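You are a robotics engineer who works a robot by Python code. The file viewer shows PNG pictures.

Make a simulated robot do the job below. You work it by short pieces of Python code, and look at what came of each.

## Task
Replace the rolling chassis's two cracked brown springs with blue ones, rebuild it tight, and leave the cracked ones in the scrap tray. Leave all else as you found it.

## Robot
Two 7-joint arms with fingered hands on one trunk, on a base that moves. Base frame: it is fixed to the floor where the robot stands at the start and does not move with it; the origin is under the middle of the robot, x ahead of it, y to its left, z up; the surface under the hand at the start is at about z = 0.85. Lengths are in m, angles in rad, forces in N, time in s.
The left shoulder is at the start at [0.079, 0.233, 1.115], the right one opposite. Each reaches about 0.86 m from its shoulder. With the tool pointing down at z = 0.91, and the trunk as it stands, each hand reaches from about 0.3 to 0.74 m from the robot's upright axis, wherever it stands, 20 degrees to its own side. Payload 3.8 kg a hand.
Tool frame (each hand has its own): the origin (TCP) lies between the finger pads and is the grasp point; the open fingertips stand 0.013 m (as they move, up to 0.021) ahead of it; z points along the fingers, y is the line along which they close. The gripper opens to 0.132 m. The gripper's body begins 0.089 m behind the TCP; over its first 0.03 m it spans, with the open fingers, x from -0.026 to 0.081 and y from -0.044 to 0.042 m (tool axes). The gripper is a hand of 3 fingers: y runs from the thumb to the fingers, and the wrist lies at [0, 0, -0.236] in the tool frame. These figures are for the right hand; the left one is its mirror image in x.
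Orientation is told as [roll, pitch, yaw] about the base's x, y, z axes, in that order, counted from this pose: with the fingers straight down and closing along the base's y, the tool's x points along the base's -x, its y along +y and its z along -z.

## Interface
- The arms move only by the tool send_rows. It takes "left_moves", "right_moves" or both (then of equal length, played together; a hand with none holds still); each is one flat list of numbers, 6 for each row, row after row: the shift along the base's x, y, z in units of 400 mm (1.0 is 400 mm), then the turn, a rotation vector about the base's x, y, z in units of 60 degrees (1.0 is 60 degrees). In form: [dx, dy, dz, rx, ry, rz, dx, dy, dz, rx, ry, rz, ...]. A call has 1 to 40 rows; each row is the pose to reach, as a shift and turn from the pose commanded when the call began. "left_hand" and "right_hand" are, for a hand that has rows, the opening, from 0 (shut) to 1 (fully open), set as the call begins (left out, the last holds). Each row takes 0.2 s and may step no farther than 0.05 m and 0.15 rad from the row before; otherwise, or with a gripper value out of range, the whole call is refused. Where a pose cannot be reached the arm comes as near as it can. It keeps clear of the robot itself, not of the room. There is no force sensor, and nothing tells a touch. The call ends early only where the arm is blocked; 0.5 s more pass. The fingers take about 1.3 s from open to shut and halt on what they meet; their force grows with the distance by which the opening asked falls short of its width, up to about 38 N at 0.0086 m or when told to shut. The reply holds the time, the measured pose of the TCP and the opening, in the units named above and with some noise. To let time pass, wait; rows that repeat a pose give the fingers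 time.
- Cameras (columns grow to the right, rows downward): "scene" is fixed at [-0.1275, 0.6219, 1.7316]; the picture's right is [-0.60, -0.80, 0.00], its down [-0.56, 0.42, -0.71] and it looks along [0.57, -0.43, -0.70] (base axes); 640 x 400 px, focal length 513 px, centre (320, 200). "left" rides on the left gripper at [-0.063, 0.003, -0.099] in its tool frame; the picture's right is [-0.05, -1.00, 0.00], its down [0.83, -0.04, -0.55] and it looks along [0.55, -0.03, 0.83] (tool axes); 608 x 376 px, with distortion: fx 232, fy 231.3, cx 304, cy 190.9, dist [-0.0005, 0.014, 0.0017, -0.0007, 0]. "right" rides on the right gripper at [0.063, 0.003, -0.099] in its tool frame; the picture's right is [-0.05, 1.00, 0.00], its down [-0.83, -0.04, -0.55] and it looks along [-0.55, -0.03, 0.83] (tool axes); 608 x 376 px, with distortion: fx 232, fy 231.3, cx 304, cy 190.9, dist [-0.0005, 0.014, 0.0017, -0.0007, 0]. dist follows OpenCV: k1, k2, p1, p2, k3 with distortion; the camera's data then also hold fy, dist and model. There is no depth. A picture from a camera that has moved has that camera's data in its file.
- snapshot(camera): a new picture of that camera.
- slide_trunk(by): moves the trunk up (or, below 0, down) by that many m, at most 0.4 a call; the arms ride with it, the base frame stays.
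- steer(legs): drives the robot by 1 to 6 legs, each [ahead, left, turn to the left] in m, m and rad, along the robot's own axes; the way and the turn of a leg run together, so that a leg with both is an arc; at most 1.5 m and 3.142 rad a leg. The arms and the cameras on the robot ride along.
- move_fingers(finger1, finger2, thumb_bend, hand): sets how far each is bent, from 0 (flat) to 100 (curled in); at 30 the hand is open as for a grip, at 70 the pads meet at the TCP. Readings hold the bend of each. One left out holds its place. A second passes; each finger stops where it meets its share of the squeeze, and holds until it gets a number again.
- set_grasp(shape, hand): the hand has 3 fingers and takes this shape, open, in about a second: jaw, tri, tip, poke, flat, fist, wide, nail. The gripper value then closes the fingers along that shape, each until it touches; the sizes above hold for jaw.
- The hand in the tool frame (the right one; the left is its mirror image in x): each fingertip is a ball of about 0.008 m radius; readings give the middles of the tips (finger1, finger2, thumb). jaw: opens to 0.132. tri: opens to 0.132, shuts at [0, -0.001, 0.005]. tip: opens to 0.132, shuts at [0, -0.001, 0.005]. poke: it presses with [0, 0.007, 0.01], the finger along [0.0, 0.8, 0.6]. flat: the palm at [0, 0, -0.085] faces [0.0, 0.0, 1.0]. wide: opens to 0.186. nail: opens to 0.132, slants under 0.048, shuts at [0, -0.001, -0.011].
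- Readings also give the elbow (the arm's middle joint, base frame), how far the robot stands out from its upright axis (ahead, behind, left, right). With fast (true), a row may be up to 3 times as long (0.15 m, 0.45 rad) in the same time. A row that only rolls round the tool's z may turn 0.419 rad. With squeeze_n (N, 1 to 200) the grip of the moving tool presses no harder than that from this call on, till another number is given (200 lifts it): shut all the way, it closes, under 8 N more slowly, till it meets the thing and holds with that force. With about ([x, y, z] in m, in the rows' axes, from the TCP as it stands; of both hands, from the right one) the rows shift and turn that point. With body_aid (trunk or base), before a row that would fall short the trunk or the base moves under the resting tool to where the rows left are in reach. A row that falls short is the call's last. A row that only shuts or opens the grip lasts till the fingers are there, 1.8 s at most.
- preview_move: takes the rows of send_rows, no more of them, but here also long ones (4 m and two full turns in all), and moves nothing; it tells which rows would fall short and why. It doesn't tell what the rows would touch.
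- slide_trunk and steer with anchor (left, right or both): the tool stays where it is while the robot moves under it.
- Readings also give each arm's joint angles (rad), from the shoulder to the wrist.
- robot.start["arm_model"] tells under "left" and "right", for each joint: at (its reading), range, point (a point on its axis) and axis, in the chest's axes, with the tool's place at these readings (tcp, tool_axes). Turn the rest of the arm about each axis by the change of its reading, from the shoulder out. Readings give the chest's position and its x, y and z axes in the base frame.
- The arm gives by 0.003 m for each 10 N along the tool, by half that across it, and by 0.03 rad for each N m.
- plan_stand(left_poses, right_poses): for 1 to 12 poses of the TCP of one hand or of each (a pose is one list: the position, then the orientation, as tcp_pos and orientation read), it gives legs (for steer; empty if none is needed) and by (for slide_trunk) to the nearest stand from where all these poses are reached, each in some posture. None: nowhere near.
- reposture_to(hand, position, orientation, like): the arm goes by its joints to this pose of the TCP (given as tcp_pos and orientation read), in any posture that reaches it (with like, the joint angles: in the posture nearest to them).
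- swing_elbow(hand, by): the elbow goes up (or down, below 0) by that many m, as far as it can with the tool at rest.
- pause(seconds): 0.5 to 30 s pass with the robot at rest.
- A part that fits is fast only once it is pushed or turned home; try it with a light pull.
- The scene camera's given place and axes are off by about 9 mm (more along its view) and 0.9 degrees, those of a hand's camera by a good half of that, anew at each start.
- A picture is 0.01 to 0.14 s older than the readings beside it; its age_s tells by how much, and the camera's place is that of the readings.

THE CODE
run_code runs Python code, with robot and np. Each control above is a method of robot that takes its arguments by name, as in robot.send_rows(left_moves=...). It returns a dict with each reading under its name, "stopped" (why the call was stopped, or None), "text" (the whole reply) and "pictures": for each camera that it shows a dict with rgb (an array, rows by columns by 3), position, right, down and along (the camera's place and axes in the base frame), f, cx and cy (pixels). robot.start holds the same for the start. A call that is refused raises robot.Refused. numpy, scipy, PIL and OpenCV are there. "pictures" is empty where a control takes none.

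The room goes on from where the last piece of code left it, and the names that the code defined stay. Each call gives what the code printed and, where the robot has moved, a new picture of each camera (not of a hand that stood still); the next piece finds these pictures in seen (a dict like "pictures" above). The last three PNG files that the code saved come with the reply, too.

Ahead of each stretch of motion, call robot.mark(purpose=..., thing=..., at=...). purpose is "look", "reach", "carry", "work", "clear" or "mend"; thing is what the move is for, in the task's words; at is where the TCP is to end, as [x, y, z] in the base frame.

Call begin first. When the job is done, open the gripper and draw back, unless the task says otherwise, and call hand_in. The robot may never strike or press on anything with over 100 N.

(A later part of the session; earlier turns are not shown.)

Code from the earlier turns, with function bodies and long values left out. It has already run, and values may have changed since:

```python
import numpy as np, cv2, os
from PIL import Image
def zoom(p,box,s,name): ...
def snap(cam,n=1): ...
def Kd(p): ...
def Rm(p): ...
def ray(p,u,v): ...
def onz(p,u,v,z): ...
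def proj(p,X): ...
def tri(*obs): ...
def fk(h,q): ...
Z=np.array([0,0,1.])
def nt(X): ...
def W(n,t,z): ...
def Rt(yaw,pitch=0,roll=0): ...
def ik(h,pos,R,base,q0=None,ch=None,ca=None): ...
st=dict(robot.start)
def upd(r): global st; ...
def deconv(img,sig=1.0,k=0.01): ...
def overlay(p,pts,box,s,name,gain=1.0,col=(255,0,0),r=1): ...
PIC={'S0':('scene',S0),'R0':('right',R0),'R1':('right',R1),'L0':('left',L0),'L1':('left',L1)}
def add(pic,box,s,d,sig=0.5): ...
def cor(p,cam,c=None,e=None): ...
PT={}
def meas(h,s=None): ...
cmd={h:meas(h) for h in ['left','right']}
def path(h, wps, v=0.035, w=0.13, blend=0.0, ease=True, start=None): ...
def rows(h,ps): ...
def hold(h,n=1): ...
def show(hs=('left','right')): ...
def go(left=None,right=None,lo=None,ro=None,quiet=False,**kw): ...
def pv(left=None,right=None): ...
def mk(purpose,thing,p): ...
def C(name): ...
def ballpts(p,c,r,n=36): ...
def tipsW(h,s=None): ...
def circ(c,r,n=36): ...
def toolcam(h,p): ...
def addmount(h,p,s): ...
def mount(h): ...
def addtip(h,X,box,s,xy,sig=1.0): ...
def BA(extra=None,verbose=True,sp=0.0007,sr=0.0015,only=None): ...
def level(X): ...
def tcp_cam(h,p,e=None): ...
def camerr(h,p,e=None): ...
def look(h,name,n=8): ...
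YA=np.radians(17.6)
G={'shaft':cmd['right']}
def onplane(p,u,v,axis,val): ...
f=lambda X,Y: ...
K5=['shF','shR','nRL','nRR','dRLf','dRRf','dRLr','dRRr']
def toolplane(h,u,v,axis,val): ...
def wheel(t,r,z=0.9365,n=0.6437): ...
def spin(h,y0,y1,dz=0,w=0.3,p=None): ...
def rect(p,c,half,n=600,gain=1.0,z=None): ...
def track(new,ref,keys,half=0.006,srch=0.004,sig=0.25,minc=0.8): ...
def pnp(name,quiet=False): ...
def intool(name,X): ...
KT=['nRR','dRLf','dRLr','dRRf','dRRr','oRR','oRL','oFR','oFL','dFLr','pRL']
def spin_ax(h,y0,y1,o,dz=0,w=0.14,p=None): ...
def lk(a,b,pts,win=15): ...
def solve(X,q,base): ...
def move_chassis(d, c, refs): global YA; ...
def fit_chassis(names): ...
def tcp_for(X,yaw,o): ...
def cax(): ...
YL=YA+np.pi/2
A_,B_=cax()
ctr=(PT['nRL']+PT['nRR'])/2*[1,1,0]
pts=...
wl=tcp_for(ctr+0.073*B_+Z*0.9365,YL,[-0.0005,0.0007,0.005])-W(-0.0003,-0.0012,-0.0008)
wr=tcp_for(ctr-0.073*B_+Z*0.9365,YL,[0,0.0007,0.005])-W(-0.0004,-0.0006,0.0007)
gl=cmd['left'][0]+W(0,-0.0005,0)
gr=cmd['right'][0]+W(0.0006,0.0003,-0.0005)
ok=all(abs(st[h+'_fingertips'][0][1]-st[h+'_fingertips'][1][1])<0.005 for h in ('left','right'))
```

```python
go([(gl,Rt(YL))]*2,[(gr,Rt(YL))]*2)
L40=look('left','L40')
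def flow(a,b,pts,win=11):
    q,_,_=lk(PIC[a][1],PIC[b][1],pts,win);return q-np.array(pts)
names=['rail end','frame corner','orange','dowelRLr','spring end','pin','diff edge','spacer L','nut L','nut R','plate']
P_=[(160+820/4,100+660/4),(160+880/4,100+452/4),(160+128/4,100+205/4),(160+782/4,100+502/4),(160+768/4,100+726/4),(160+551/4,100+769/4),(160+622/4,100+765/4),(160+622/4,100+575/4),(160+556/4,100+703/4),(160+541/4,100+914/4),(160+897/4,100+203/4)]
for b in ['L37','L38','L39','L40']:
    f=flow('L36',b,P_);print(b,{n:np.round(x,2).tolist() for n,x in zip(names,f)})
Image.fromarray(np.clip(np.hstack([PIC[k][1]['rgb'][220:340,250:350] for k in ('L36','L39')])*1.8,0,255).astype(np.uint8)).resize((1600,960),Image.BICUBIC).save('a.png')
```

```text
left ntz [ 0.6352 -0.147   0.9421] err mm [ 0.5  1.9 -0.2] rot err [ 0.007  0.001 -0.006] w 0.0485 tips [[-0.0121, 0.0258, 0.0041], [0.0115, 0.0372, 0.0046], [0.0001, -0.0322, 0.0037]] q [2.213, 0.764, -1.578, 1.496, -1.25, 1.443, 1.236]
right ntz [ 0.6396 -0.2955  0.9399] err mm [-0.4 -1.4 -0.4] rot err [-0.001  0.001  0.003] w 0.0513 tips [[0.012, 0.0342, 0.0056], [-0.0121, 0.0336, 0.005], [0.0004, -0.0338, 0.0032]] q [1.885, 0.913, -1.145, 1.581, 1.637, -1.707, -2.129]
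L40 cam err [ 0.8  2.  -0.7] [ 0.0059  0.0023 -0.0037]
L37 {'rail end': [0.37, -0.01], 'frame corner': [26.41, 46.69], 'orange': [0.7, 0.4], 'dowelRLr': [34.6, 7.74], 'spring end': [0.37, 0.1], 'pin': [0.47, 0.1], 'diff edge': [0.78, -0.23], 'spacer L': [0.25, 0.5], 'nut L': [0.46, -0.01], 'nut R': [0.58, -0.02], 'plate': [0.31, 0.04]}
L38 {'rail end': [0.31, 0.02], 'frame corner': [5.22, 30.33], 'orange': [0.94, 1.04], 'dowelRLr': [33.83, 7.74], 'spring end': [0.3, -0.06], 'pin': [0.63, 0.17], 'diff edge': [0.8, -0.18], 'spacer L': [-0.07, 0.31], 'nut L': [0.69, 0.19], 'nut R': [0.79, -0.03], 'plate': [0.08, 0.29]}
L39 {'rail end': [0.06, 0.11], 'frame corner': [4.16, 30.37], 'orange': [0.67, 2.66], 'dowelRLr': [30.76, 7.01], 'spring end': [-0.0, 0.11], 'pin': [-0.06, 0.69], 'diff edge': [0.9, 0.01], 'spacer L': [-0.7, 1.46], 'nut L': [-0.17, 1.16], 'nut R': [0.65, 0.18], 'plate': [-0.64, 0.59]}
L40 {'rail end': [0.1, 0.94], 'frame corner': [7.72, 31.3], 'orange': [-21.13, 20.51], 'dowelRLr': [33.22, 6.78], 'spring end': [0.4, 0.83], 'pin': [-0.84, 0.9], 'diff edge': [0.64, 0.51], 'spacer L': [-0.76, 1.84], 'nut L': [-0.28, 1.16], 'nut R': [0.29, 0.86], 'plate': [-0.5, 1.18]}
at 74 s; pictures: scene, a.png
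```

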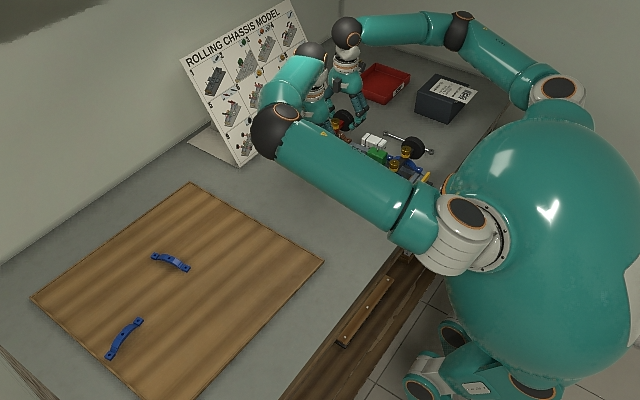

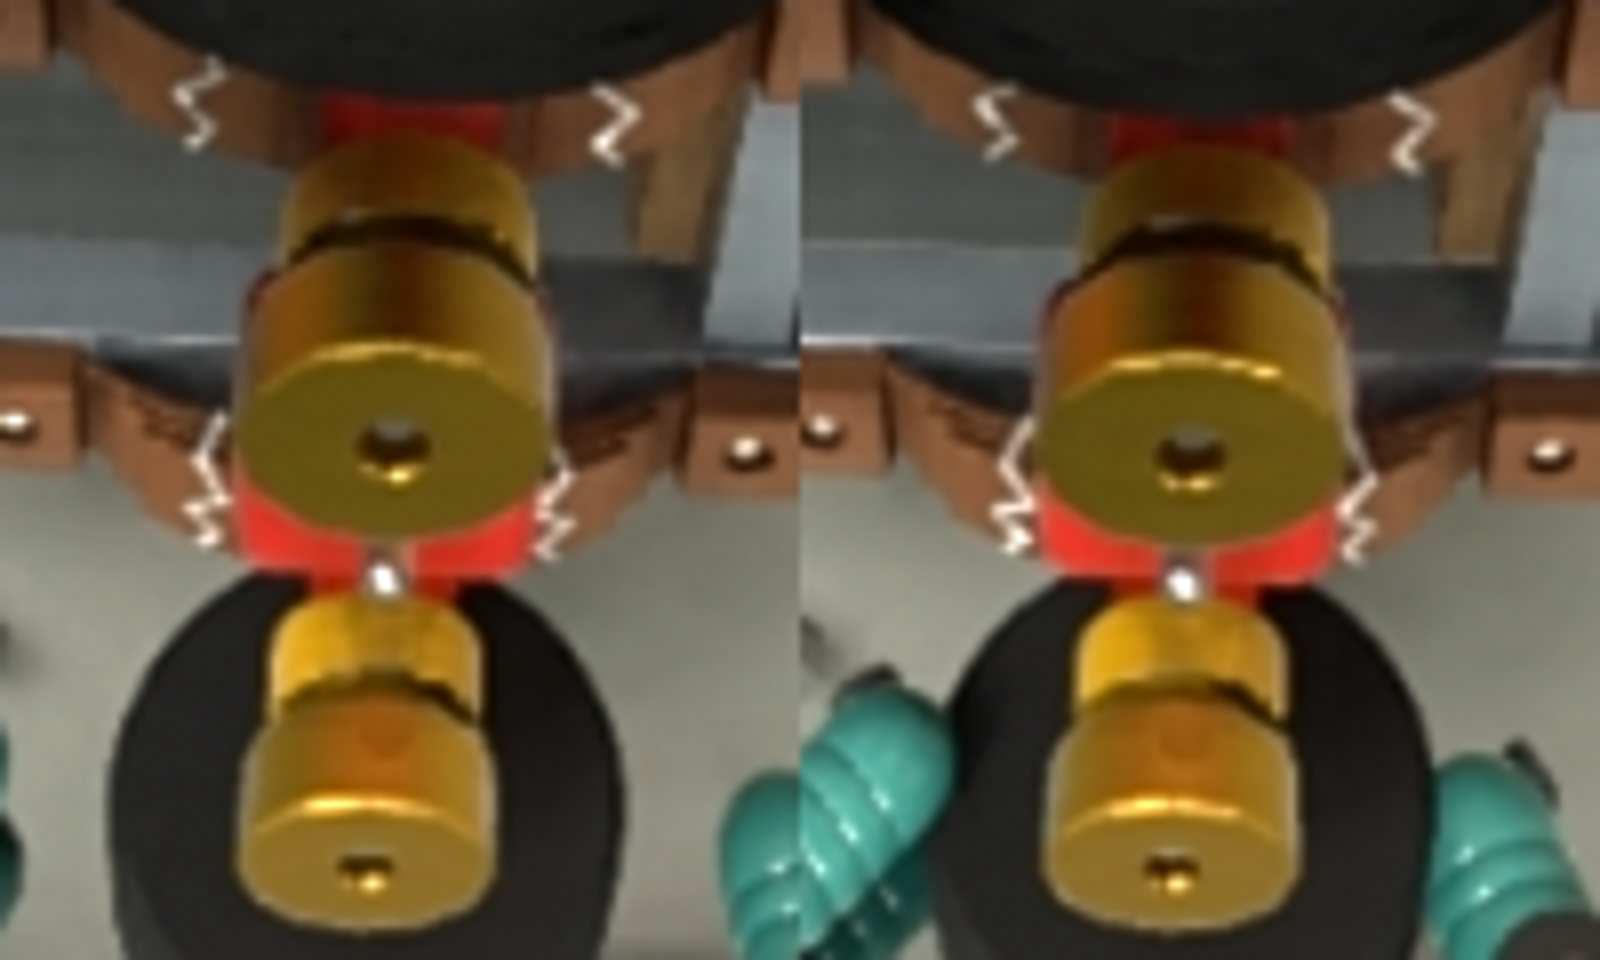

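```python
def ch(X):
    A_,B_=cax();d=np.array(X)-PT['shR'];return np.array([d@A_,d@B_,X[2]])
def CW(a,b,z):
    A_,B_=cax();return PT['shR']*[1,1,0]+a*A_+b*B_+Z*z
c=C('L31');f=lambda X,Y:(X/3.5,30+Y/3.5)
for z in (0.944,0.946):
    print(z,[np.round(ch(onz(c,*f(*p),z)),4).tolist() for p in [(250,440),(455,445),(500,550),(305,547),(372,505)]])
c=C('R4');print([np.round(ch(onz(c,200+X/4,Y/4,0.945)),4).tolist() for X,Y in [(275,330),(530,320)]])
c=C('L31');print('rail top',[np.round(ch(onz(c,*f(*p),0.911)),4).tolist() for p in [(680,352),(715,353),(700,290),(1275,300),(1272,360)]])
c=C('L36');f=lambda X,Y:(160+X/4,100+Y/4)
for nm,p in [('spacer l',(502,590)),('spacer r',(628,595)),('nut l',(479,690)),('nut r',(637,700))]: print(nm,ch(W(*onplane(c,*f(*p),1,nt(PT['nRL'])[1]))))
```

```text
0.944 [[-0.1601, 0.0138, 0.944], [-0.1186, 0.0133, 0.944], [-0.1193, -0.0133, 0.944], [-0.1627, -0.013, 0.944], [-0.1427, -0.0017, 0.944]]
0.946 [[-0.1579, 0.0148, 0.946], [-0.117, 0.0143, 0.946], [-0.1176, -0.012, 0.946], [-0.1605, -0.0117, 0.946], [-0.1407, -0.0005, 0.946]]
[[-0.1187, -0.0132, 0.945], [-0.1184, 0.0141, 0.945]]
rail top [[-0.0821, 0.0225, 0.911], [-0.0738, 0.0224, 0.911], [-0.0738, 0.0373, 0.911], [0.0586, 0.0366, 0.911], [0.06, 0.0223, 0.911]]
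spacer l [-0.0094  0.03    0.9427]
spacer r [0.0109 0.0293 0.9422]
nut l [-0.0113  0.03    0.9616]
nut r [0.0114 0.0293 0.9618]
at 74 s; pictures: none, as the robot has not moved
```

```python
gb=CW(-0.1402,-0.001,0.946+0.0135)
p1=path('right',[(cmd['right'][0]+Z*0.05,None,0.015)],blend=0.3)
p2=path('right',[(cmd['right'][0]+Z*0.05,None,0.015),(CW(-0.11,-0.03,1.01),Rt(YA+0.4)),(gb+Z*0.02,Rt(YA)),(gb,None,0.006)],v=0.03,blend=0.5)
pv(right=p2)
mk('clear','rear wheels',cmd['right'][0]+Z*0.05)
go(hold('left',6),hold('right',2)+p2[:4],lo=0.56,ro=0.56,quiet=True)
mk('reach','rolling chassis',gb)
go(right=p2[4:],ro=0.035)
R41=look('right','R41');L41=look('left','L41')
overlay(C('R41'),[PT[k] for k in PT],(180,80,440,320),4,'a.png',1.2)
overlay(C('L41'),[PT[k] for k in PT],(0,80,440,376),3,'b.png',1.4)
```

```text
20 every row is in reach
right fingertips at the last pose, as now bent (base frame): [[0.518, -0.044, 0.955], [0.541, -0.038, 0.955], [0.551, -0.105, 0.956]]
right ntz [ 0.4944 -0.2272  0.9594] err mm [-1.5  0.2 -0.1] rot err [-0.001  0.003  0.002] w 0.0044 tips [[0.0118, 0.0103, 0.0049], [-0.0118, 0.0102, 0.0046], [0.0, -0.0102, 0.004]] q [2.053, 0.92, -1.234, 2.065, 1.813, -1.599, -0.04]
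R41 cam err [-1.2  0.6  0.5] [-0.0015  0.0029  0.0012]
L41 cam err [-0.5 -1.7  0.8] [0.0024 0.0027 0.0022]
at 80 s; pictures: scene, right, left, a.png, b.png
```

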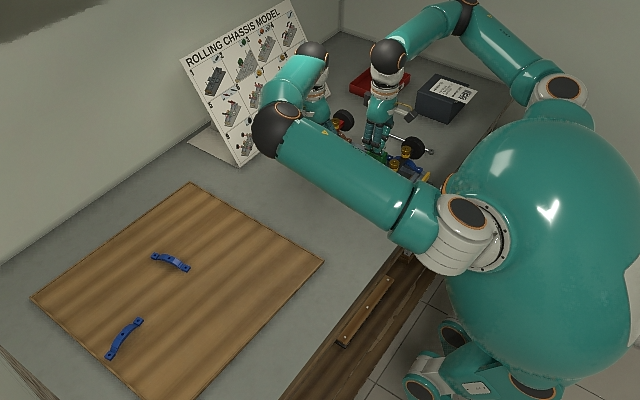

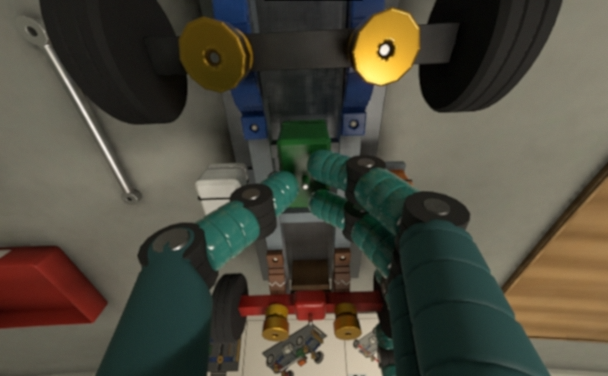

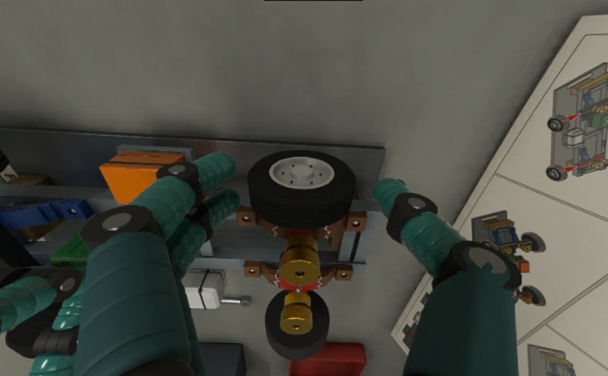

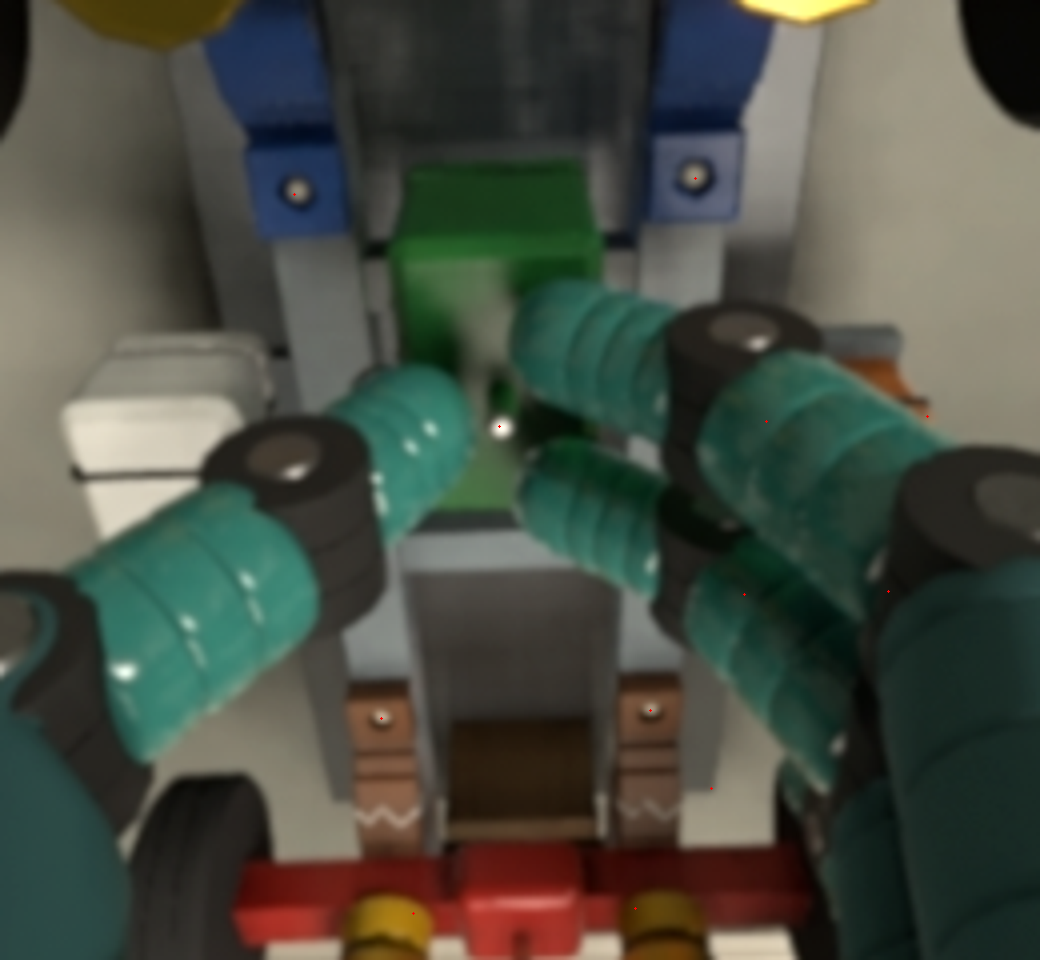

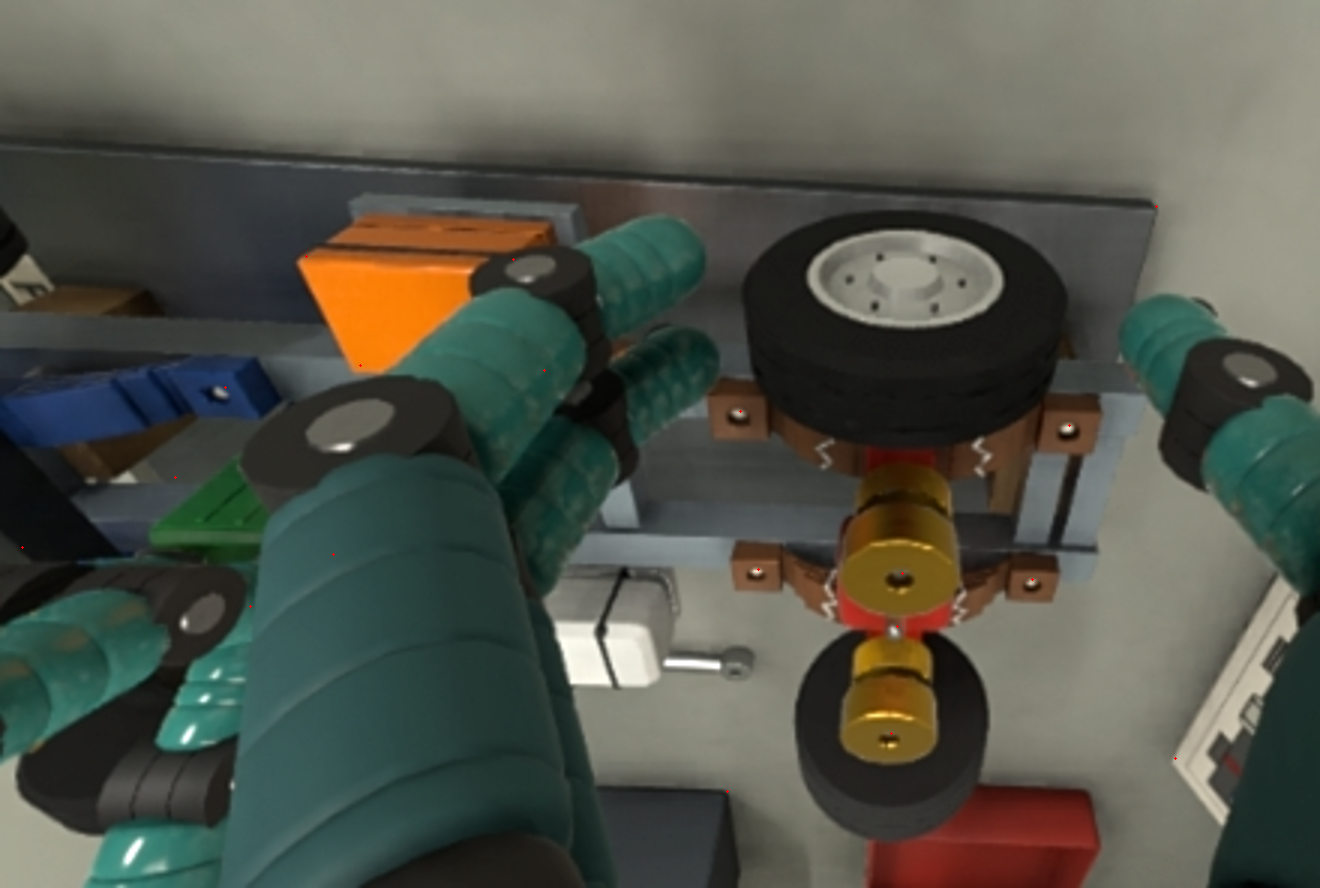

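```python
gl2=G['whL'][0]+W(0,0.0006,-0.010)
mk('work','rolling chassis',gb-Z*0.012)
go(path('left',[(gl2,Rt(YL),0.003)]),path('right',[(gb-Z*0.012,None,0.003)]))
R42=look('right','R42');L42=look('left','L42');track('L42','L36',KT);pnp('L42');print(intool('L42',CW(0,0.073,0.9365)))
overlay(C('R42'),[PT[k] for k in PT],(180,80,440,320),4,'a.png',1.2)
```

```text
left ntz [ 0.6355 -0.1494  0.932 ] err mm [ 0.8 -1.1 -0.3] rot err [0.003 0.    0.001] w 0.0741 tips [[-0.0123, 0.0445, 0.0049], [0.0121, 0.0459, 0.0051], [-0.0002, -0.0461, 0.0037]] q [2.206, 0.759, -1.595, 1.501, -1.255, 1.417, 1.246]
right ntz [ 0.496  -0.2263  0.9563] err mm [0.1 1.1 8.8] rot err [ 0.013 -0.006  0.001] w 0.0053 tips [[0.0121, 0.0085, 0.0043], [-0.0122, 0.0092, 0.0041], [-0.0002, -0.0114, 0.004]] q [2.04, 0.925, -1.23, 2.073, 1.799, -1.587, -0.04]
R42 cam err [-0.8  1.4  9.9] [ 0.0101 -0.0059  0.002 ]
L42 cam err [ 0.3 -1.7  0. ] [0.0038 0.0001 0.0044]
L42 tcp [ 0.6343 -0.1495  0.9323] err mm [-0.3  -1.14 -0.04] rot [ 0.0036 -0.0006  0.003 ] n 9 res 5.13
[-0.0006  0.0007 -0.0042]
at 82 s; pictures: scene, left, a.png
```

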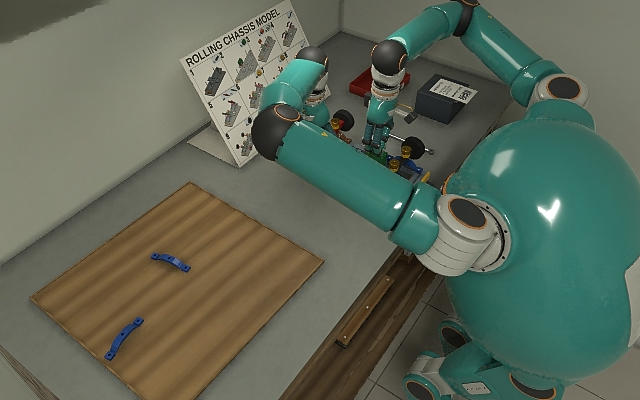

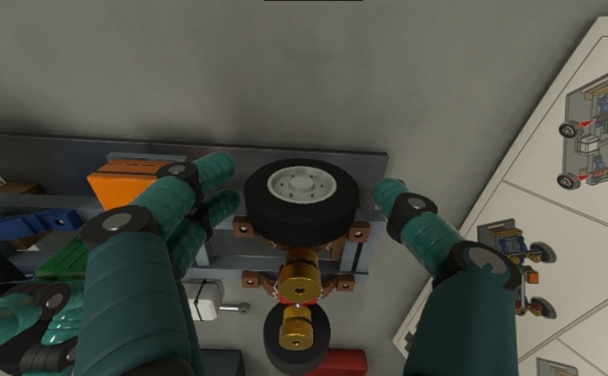

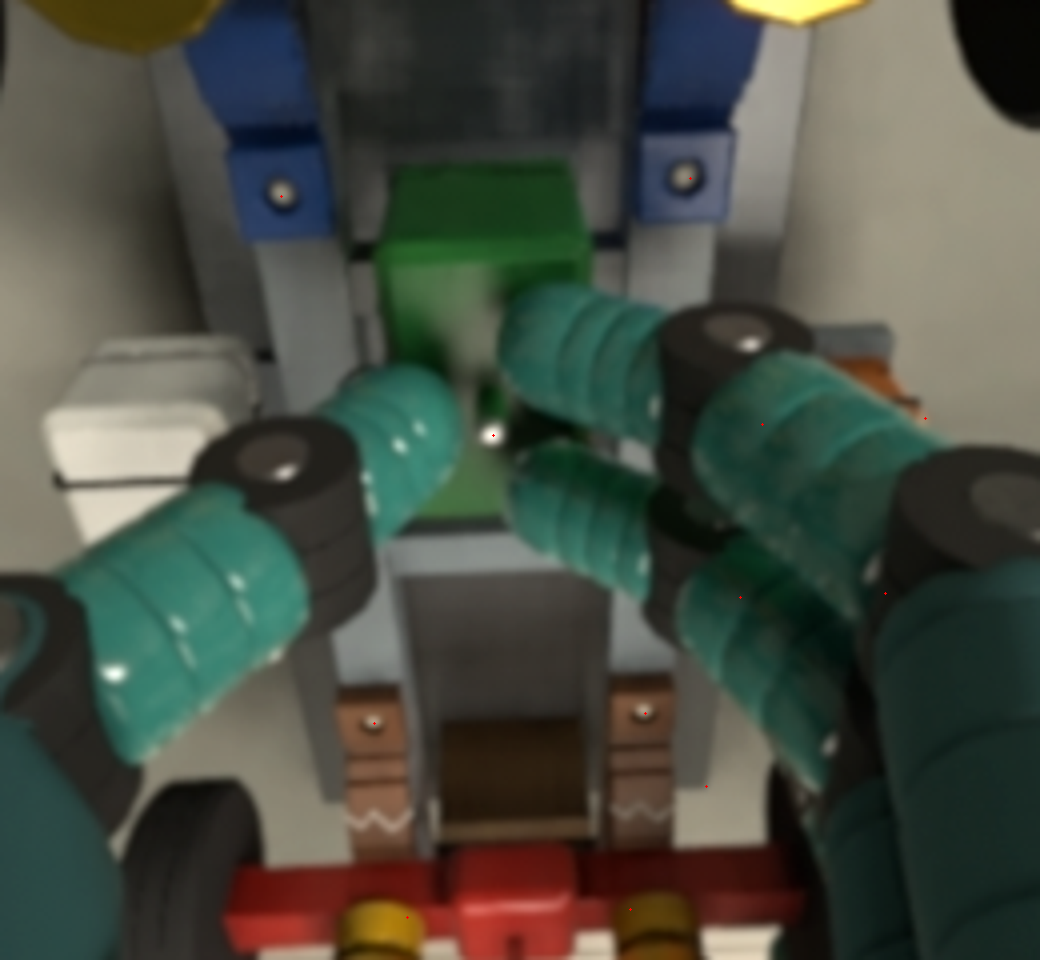

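```python
go(left=hold('left',1),lo=0.34,squeeze_n=30)
L43=look('left','L43');track('L43','L36',KT,minc=0.88);pnp('L43')
g=cmd['left'][0]+Z*0.010;mk('work','rear axle',g)
go(path('left',[(g,None,0.0025)]),path('right',[(gb-Z*0.015,None,0.001)]))
L44=look('left','L44');track('L44','L36',KT,minc=0.88);pnp('L44');R44=look('right','R44')
Image.fromarray(np.clip(np.hstack([PIC[k][1]['rgb'][220:370,240:360] for k in ('L43','L44')])*1.8,0,255).astype(np.uint8)).resize((1440,900),Image.BICUBIC).save('a.png')
Image.fromarray(np.clip(np.vstack([PIC[k][1]['rgb'][260:350,200:420] for k in ('R42','R44')])*1.3,0,255).astype(np.uint8)).resize((1320,1080),Image.BICUBIC).save('b.png')
```

```text
left ntz [ 0.6344 -0.1494  0.9321] err mm [-0.2 -1.1 -0.2] rot err [ 0.003 -0.001  0.006] w 0.048 tips [[-0.0115, 0.0355, 0.0041], [0.012, 0.0285, 0.0043], [0.0004, -0.0317, 0.0026]] q [2.204, 0.757, -1.595, 1.496, -1.255, 1.417, 1.248]
L43 cam err [ 0.7 -2.3  0.5] [0.0038 0.0013 0.0075]
L43 tcp [ 0.6352 -0.15    0.9318] err mm [ 0.6  -1.67 -0.51] rot [0.0038 0.0007 0.0067] n 8 res 0.21
left ntz [ 0.6347 -0.1492  0.9365] err mm [ 0.1 -0.9 -5.8] rot err [ 0.004 -0.002  0.006] w 0.0472 tips [[-0.0119, 0.0358, 0.0056], [0.0118, 0.028, 0.0068], [-0.0002, -0.0323, 0.0035]] q [2.213, 0.759, -1.592, 1.499, -1.251, 1.424, 1.251]
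right ntz [ 0.4949 -0.2261  0.9571] err mm [-0.9  1.3 12.6] rot err [ 0.016 -0.007  0.004] w 0.0051 tips [[0.0125, 0.01, 0.0051], [-0.0115, 0.0097, 0.0056], [0.0, -0.0113, 0.0038]] q [2.039, 0.929, -1.227, 2.073, 1.803, -1.587, -0.044]
L44 cam err [ 0.8 -2.4 -5.6] [ 0.0053 -0.0014  0.0073]
L44 tcp [ 0.6346 -0.1501  0.9361] err mm [-0.06 -1.76 -6.23] rot [ 0.0056 -0.0012  0.0075] n 8 res 0.78
R44 cam err [ 1.6 -1.6 14.4] [ 0.013  -0.0033  0.0039]
at 85 s; pictures: scene, left, a.png, b.png
```

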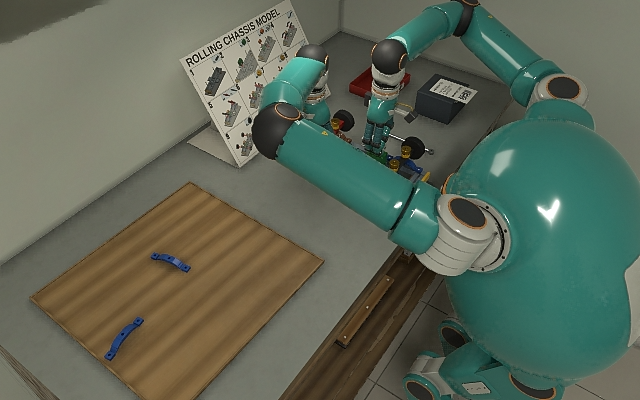

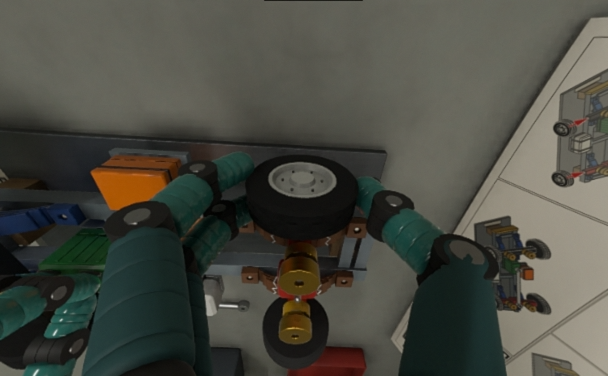

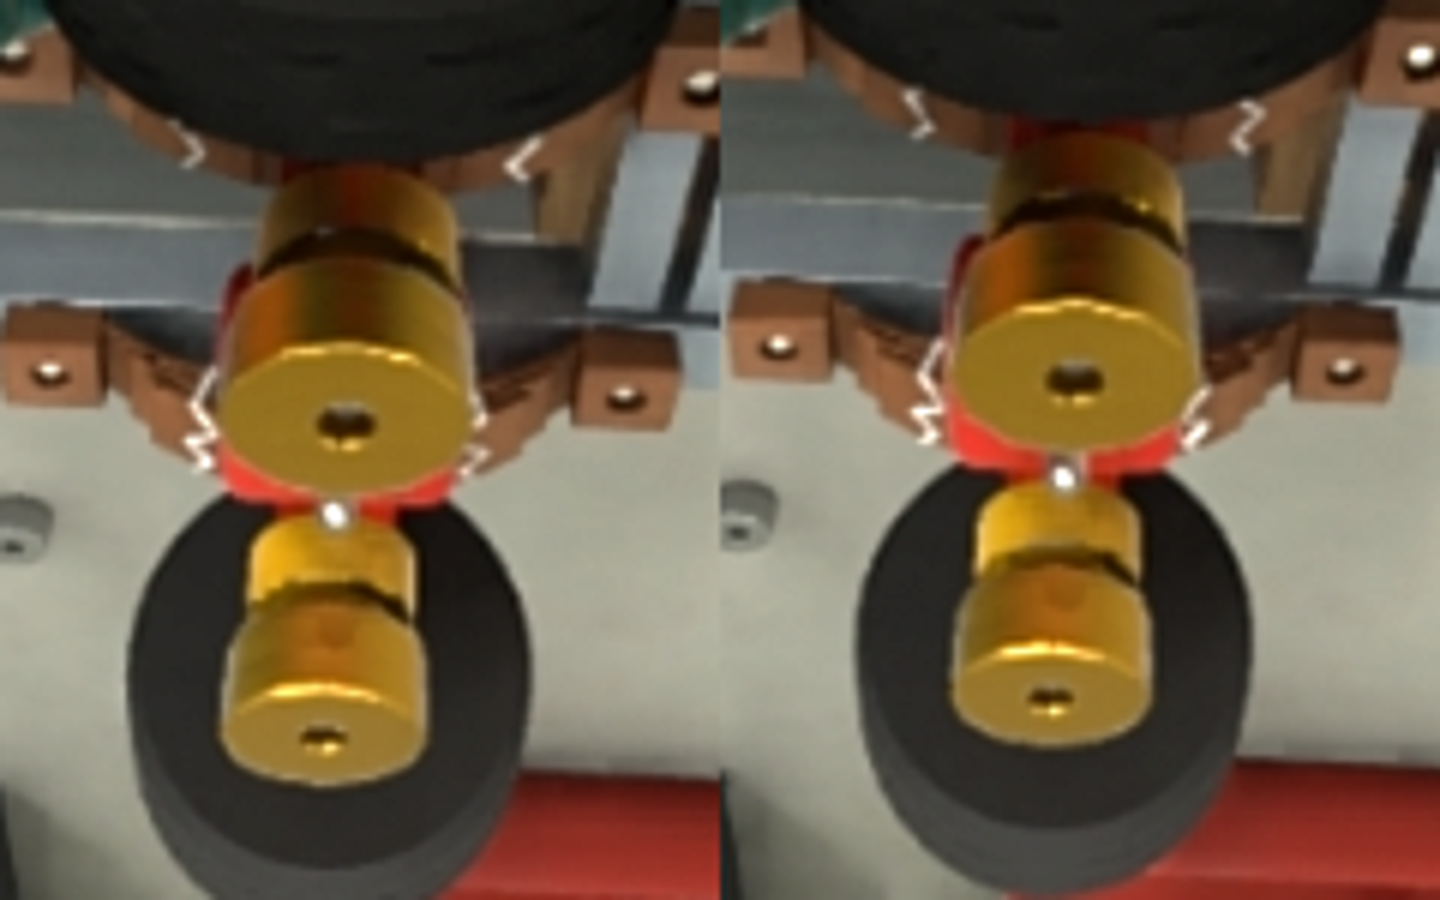

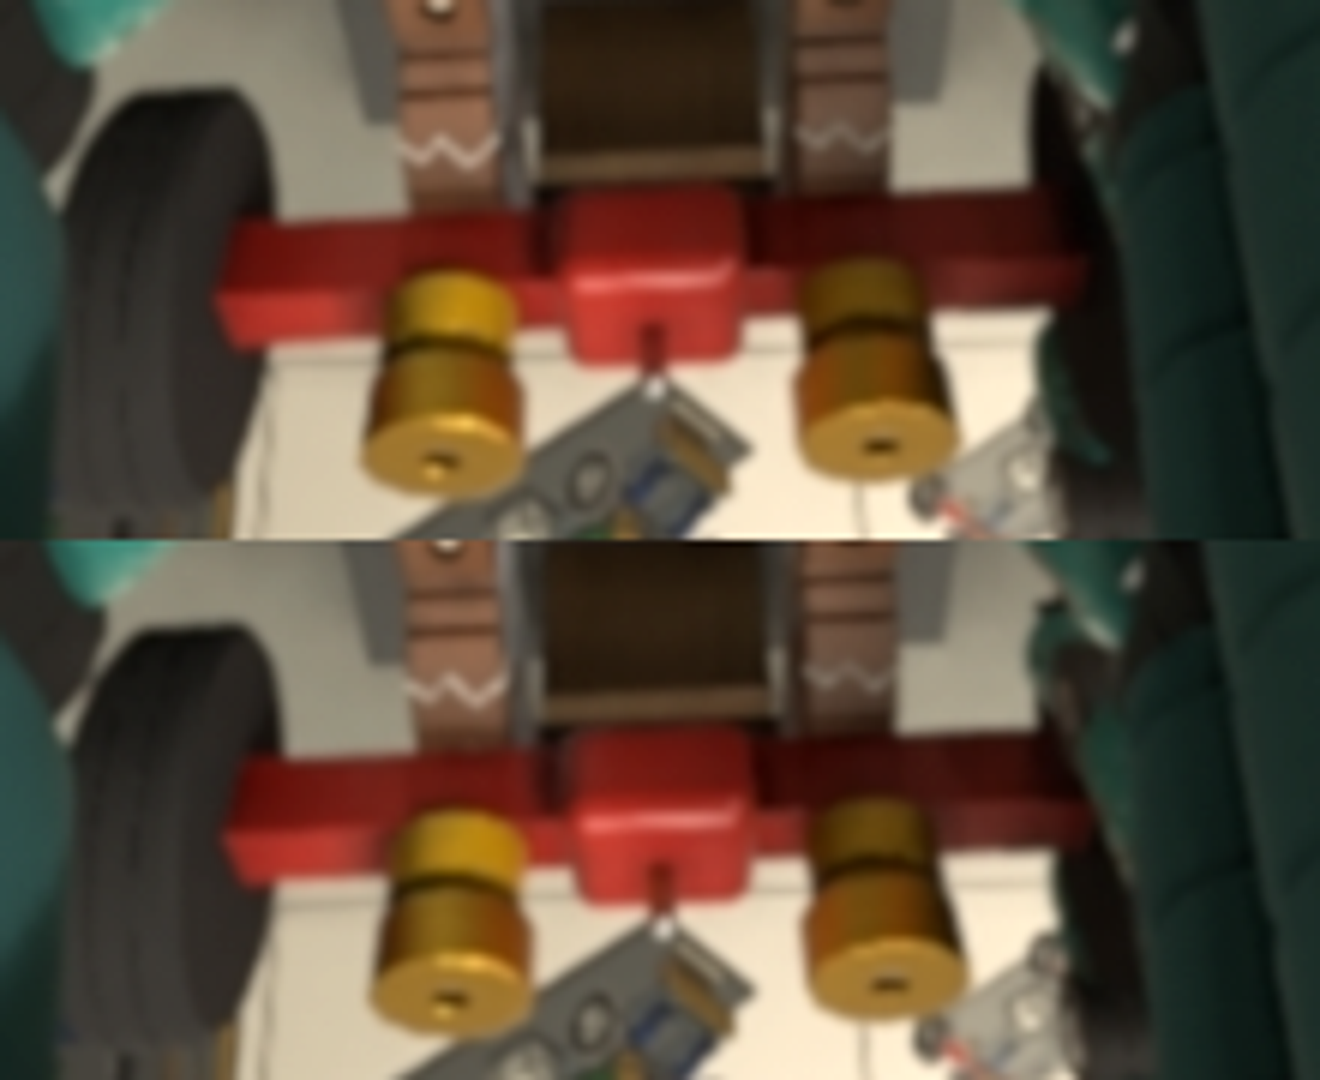

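```python
mk('clear','rear axle',cmd['left'][0]-Z*0.006)
go(path('left',[(cmd['left'][0]-Z*0.006,None,0.003)]),path('right',[(gb-Z*0.005,None,0.005)]))
L45=look('left','L45',30);track('L45','L36',KT,minc=0.88);pnp('L45')
def ov2(p,curves,box,s,gain=1.8,gamma=1.0):
    im=np.array(Image.fromarray(np.clip(255*(np.clip(p['rgb']*gain,0,255)/255.)**gamma,0,255).astype(np.uint8)).crop(box).resize((int((box[2]-box[0])*s),int((box[3]-box[1])*s)),Image.BICUBIC))
    for pts,col in curves:
        for u,v in proj(p,pts): cv2.circle(im,(int(round((u-box[0])*s-.5)),int(round((v-box[1])*s-.5))),1,col,-1)
    return im
nx=PT['nRL']*[1,1,0]
cur=[(circ(nx+Z*0.9628,0.011),(255,0,0)),(circ(nx+Z*0.953,0.011),(0,255,0)),(circ(nx+Z*0.950,0.010),(0,200,255)),(circ(nx+Z*0.9415,0.010),(255,0,255))]
b=(268,238,332,308)
Image.fromarray(np.hstack([ov2(C('L45'),[],b,13,2.0,0.7),ov2(C('L45'),cur,b,13,2.0,0.7)])).save('a.png')
b=(0,190,70,240)
Image.fromarray(np.hstack([ov2(C('L31'),[],(0,180,75,240),11,2.0,0.7),ov2(C('L7'),[],(0,210,75,270),11,2.0,0.7)])).save('b.png')
```

```text
left ntz [ 0.6371 -0.15    0.9368] err mm [ 2.4 -1.7  0.5] rot err [ 0.004 -0.003  0.002] w 0.0475 tips [[-0.0119, 0.0358, 0.0056], [0.0114, 0.0292, 0.0056], [-0.0002, -0.0323, 0.0035]] q [2.211, 0.759, -1.588, 1.497, -1.253, 1.424, 1.246]
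right ntz [ 0.495  -0.2296  0.9589] err mm [-0.9 -2.2  4.4] rot err [ 0.006 -0.001  0.002] w 0.0037 tips [[0.0114, 0.0123, 0.0058], [-0.0128, 0.0133, 0.0065], [0.0002, -0.0093, 0.004]] q [2.044, 0.929, -1.227, 2.07, 1.81, -1.599, -0.045]
L45 cam err [ 1.7 -1.8 -0.6] [ 0.0025 -0.0009  0.0051]
L45 tcp [ 0.6356 -0.1503  0.9367] err mm [ 1.01 -1.96  0.43] rot [ 0.0015 -0.0025  0.0046] n 8 res 1.33
at 86 s; pictures: scene, a.png, b.png
```

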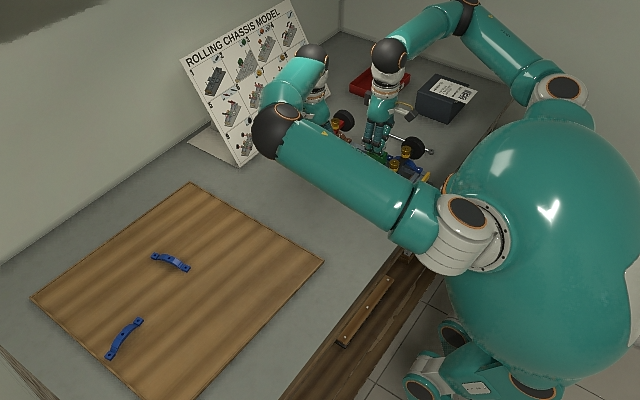

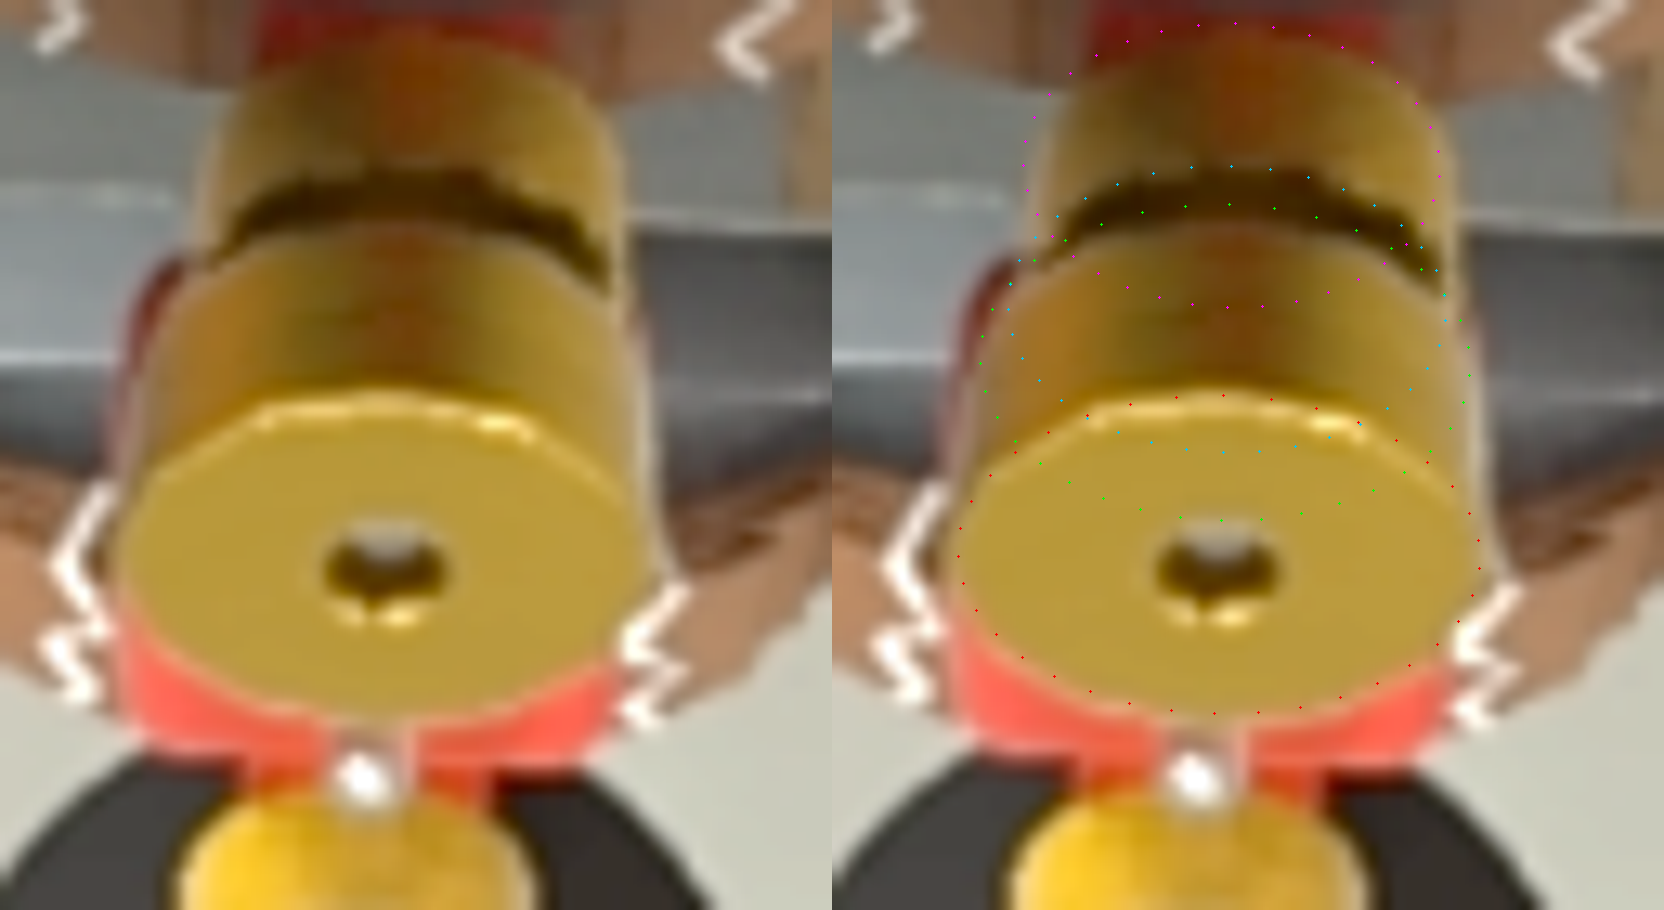

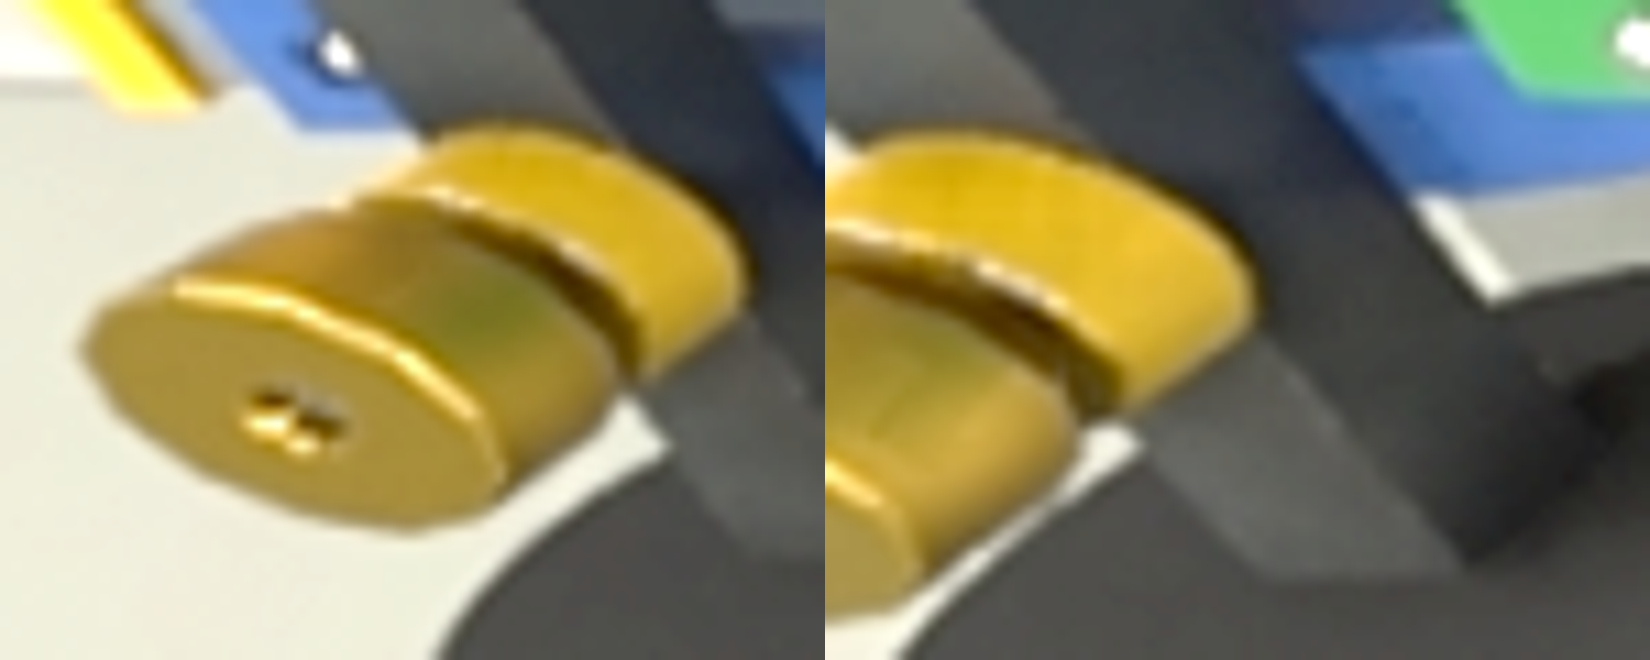

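```python
o_top=np.array([-0.0009,0.0035,0.0125])
gt=tcp_for(PT['nRL'],YL,o_top)-W(0,-0.0012,-0.0003)
p1=path('left',[(cmd['left'][0]+Z*0.045,None,0.015),(gt+Z*0.014,Rt(YL),0.012),(gt,None,0.005)],blend=0.5)
mk('clear','rear axle',cmd['left'][0]+Z*0.045)
go(left=hold('left',2)+p1[:4],lo=0.54,quiet=True)
mk('mend','left rear nut',gt)
go(left=p1[4:6]+[p1[6]]*2+p1[6:],lo=0.0,squeeze_n=200)
L46=look('left','L46');track('L46','L31',KT,minc=0.85);pnp('L46');print(intool('L46',PT['nRL']))
overlay(C('L46'),[PT[k] for k in K5],(220,90,400,270),6,'a.png',1.4)
```

```text
left ntz [ 0.6383 -0.1924  0.9754] err mm [-0.3 -0.7 -0.2] rot err [ 0.004 -0.001  0.001] w 0.0108 tips [[-0.0128, 0.0143, 0.0055], [0.0112, 0.0151, 0.0051], [0.0001, -0.0145, 0.0035]] q [2.272, 0.637, -1.546, 1.332, -1.204, 1.51, 1.229]
L46 cam err [-0.4 -1.1 -1.6] [0.0026 0.0013 0.0025]
L46 tcp [ 0.6386 -0.1932  0.9747] err mm [ 0.01 -1.42 -0.9 ] rot [0.0029 0.0008 0.0037] n 9 res 1.1
[-0.0011  0.0035  0.0119]
at 91 s; pictures: scene, left, a.png
```

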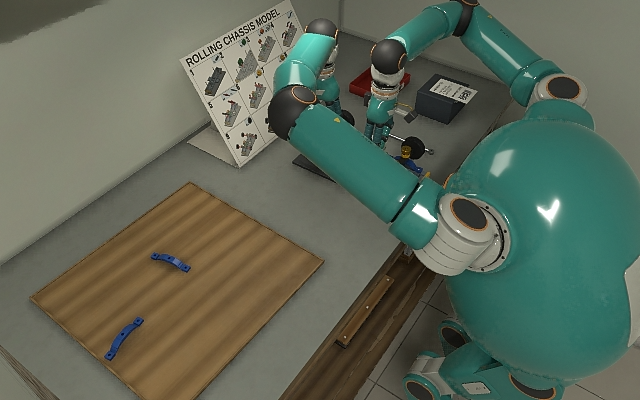

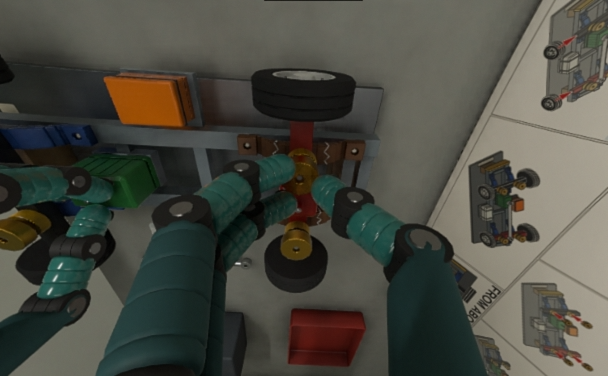

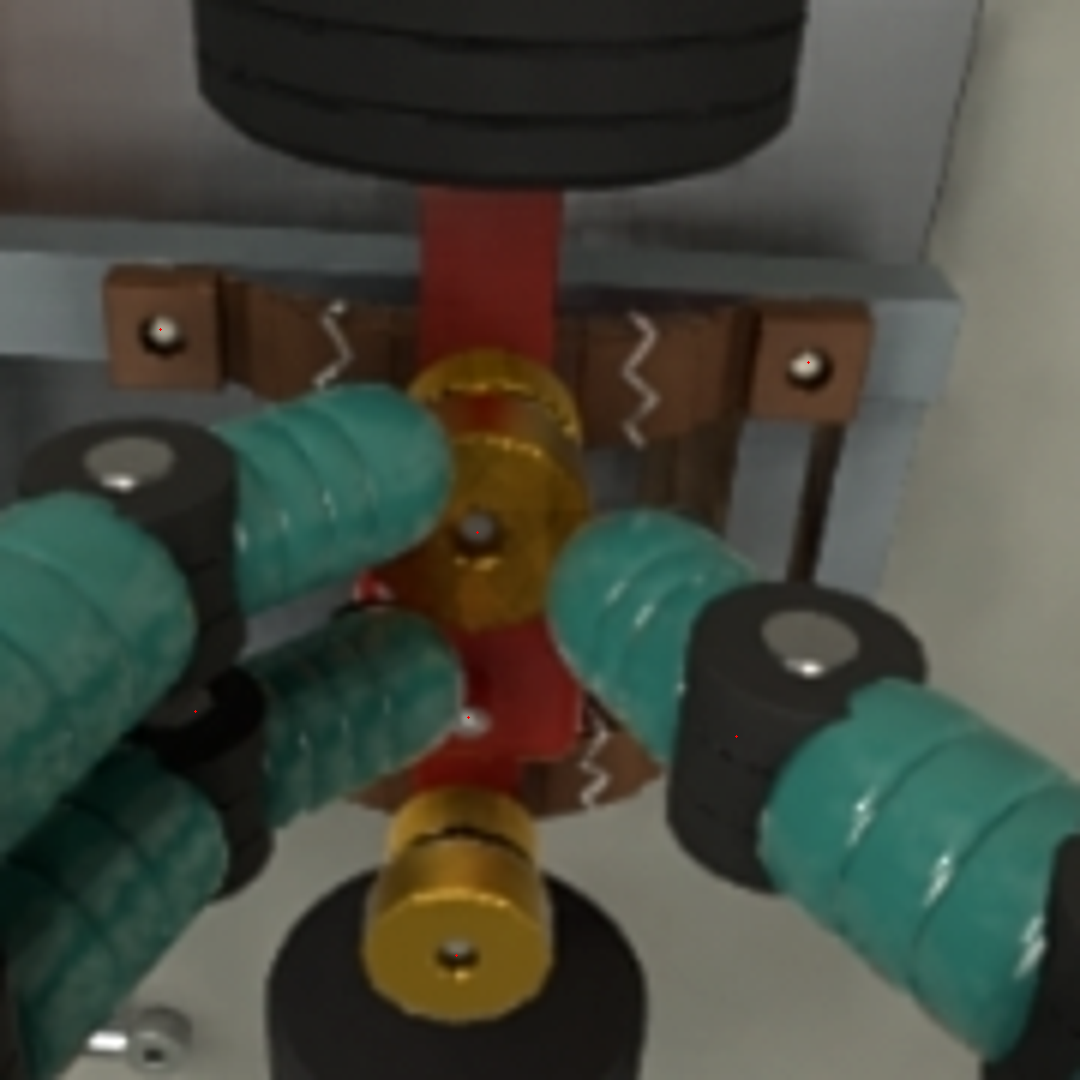

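```python
go(left=[(cmd['left'][0]+Z*0.001,Rt(YL))]*3,lo=0.0)
if st['left_gripper_width']<0.004:
    g=gt-Z*0.019;mk('work','left rear nut',g)
    r=go(left=path('left',[(g,None,0.004)]))
    L47=look('left','L47');track('L47','L31',KT,minc=0.85);pnp('L47');print(intool('L47',PT['nRL']))
    overlay(C('L47'),[PT[k] for k in K5],(220,90,400,270),6,'a.png',1.6)
```

```text
left ntz [ 0.6386 -0.1923  0.9756] err mm [-0.  -0.5 -1. ] rot err [ 0.004 -0.001  0.   ] w 0.0 tips [[-0.0123, 0.0067, 0.0041], [0.0126, 0.0047, 0.0034], [0.0012, -0.002, 0.0014]] q [2.272, 0.639, -1.546, 1.333, -1.204, 1.51, 1.229]
left ntz [ 0.6371 -0.1935  0.9732] err mm [-1.6 -1.7 16.6] rot err [-0.005 -0.009  0.001] w 0.0 tips [[-0.0122, 0.0047, 0.0034], [0.0125, 0.0039, 0.0035], [0.0004, -0.0006, 0.0012]] q [2.264, 0.641, -1.545, 1.346, -1.216, 1.494, 1.236]
L47 cam err [-1.6 -1.  16. ] [-0.0046 -0.0078  0.0029]
L47 tcp [ 0.6376 -0.1938  0.9719] err mm [-1.04 -2.07 15.33] rot [-0.0042 -0.0086  0.0037] n 9 res 1.15
[-0.0018  0.0025  0.0091]
at 94 s; pictures: scene, left, a.png
```

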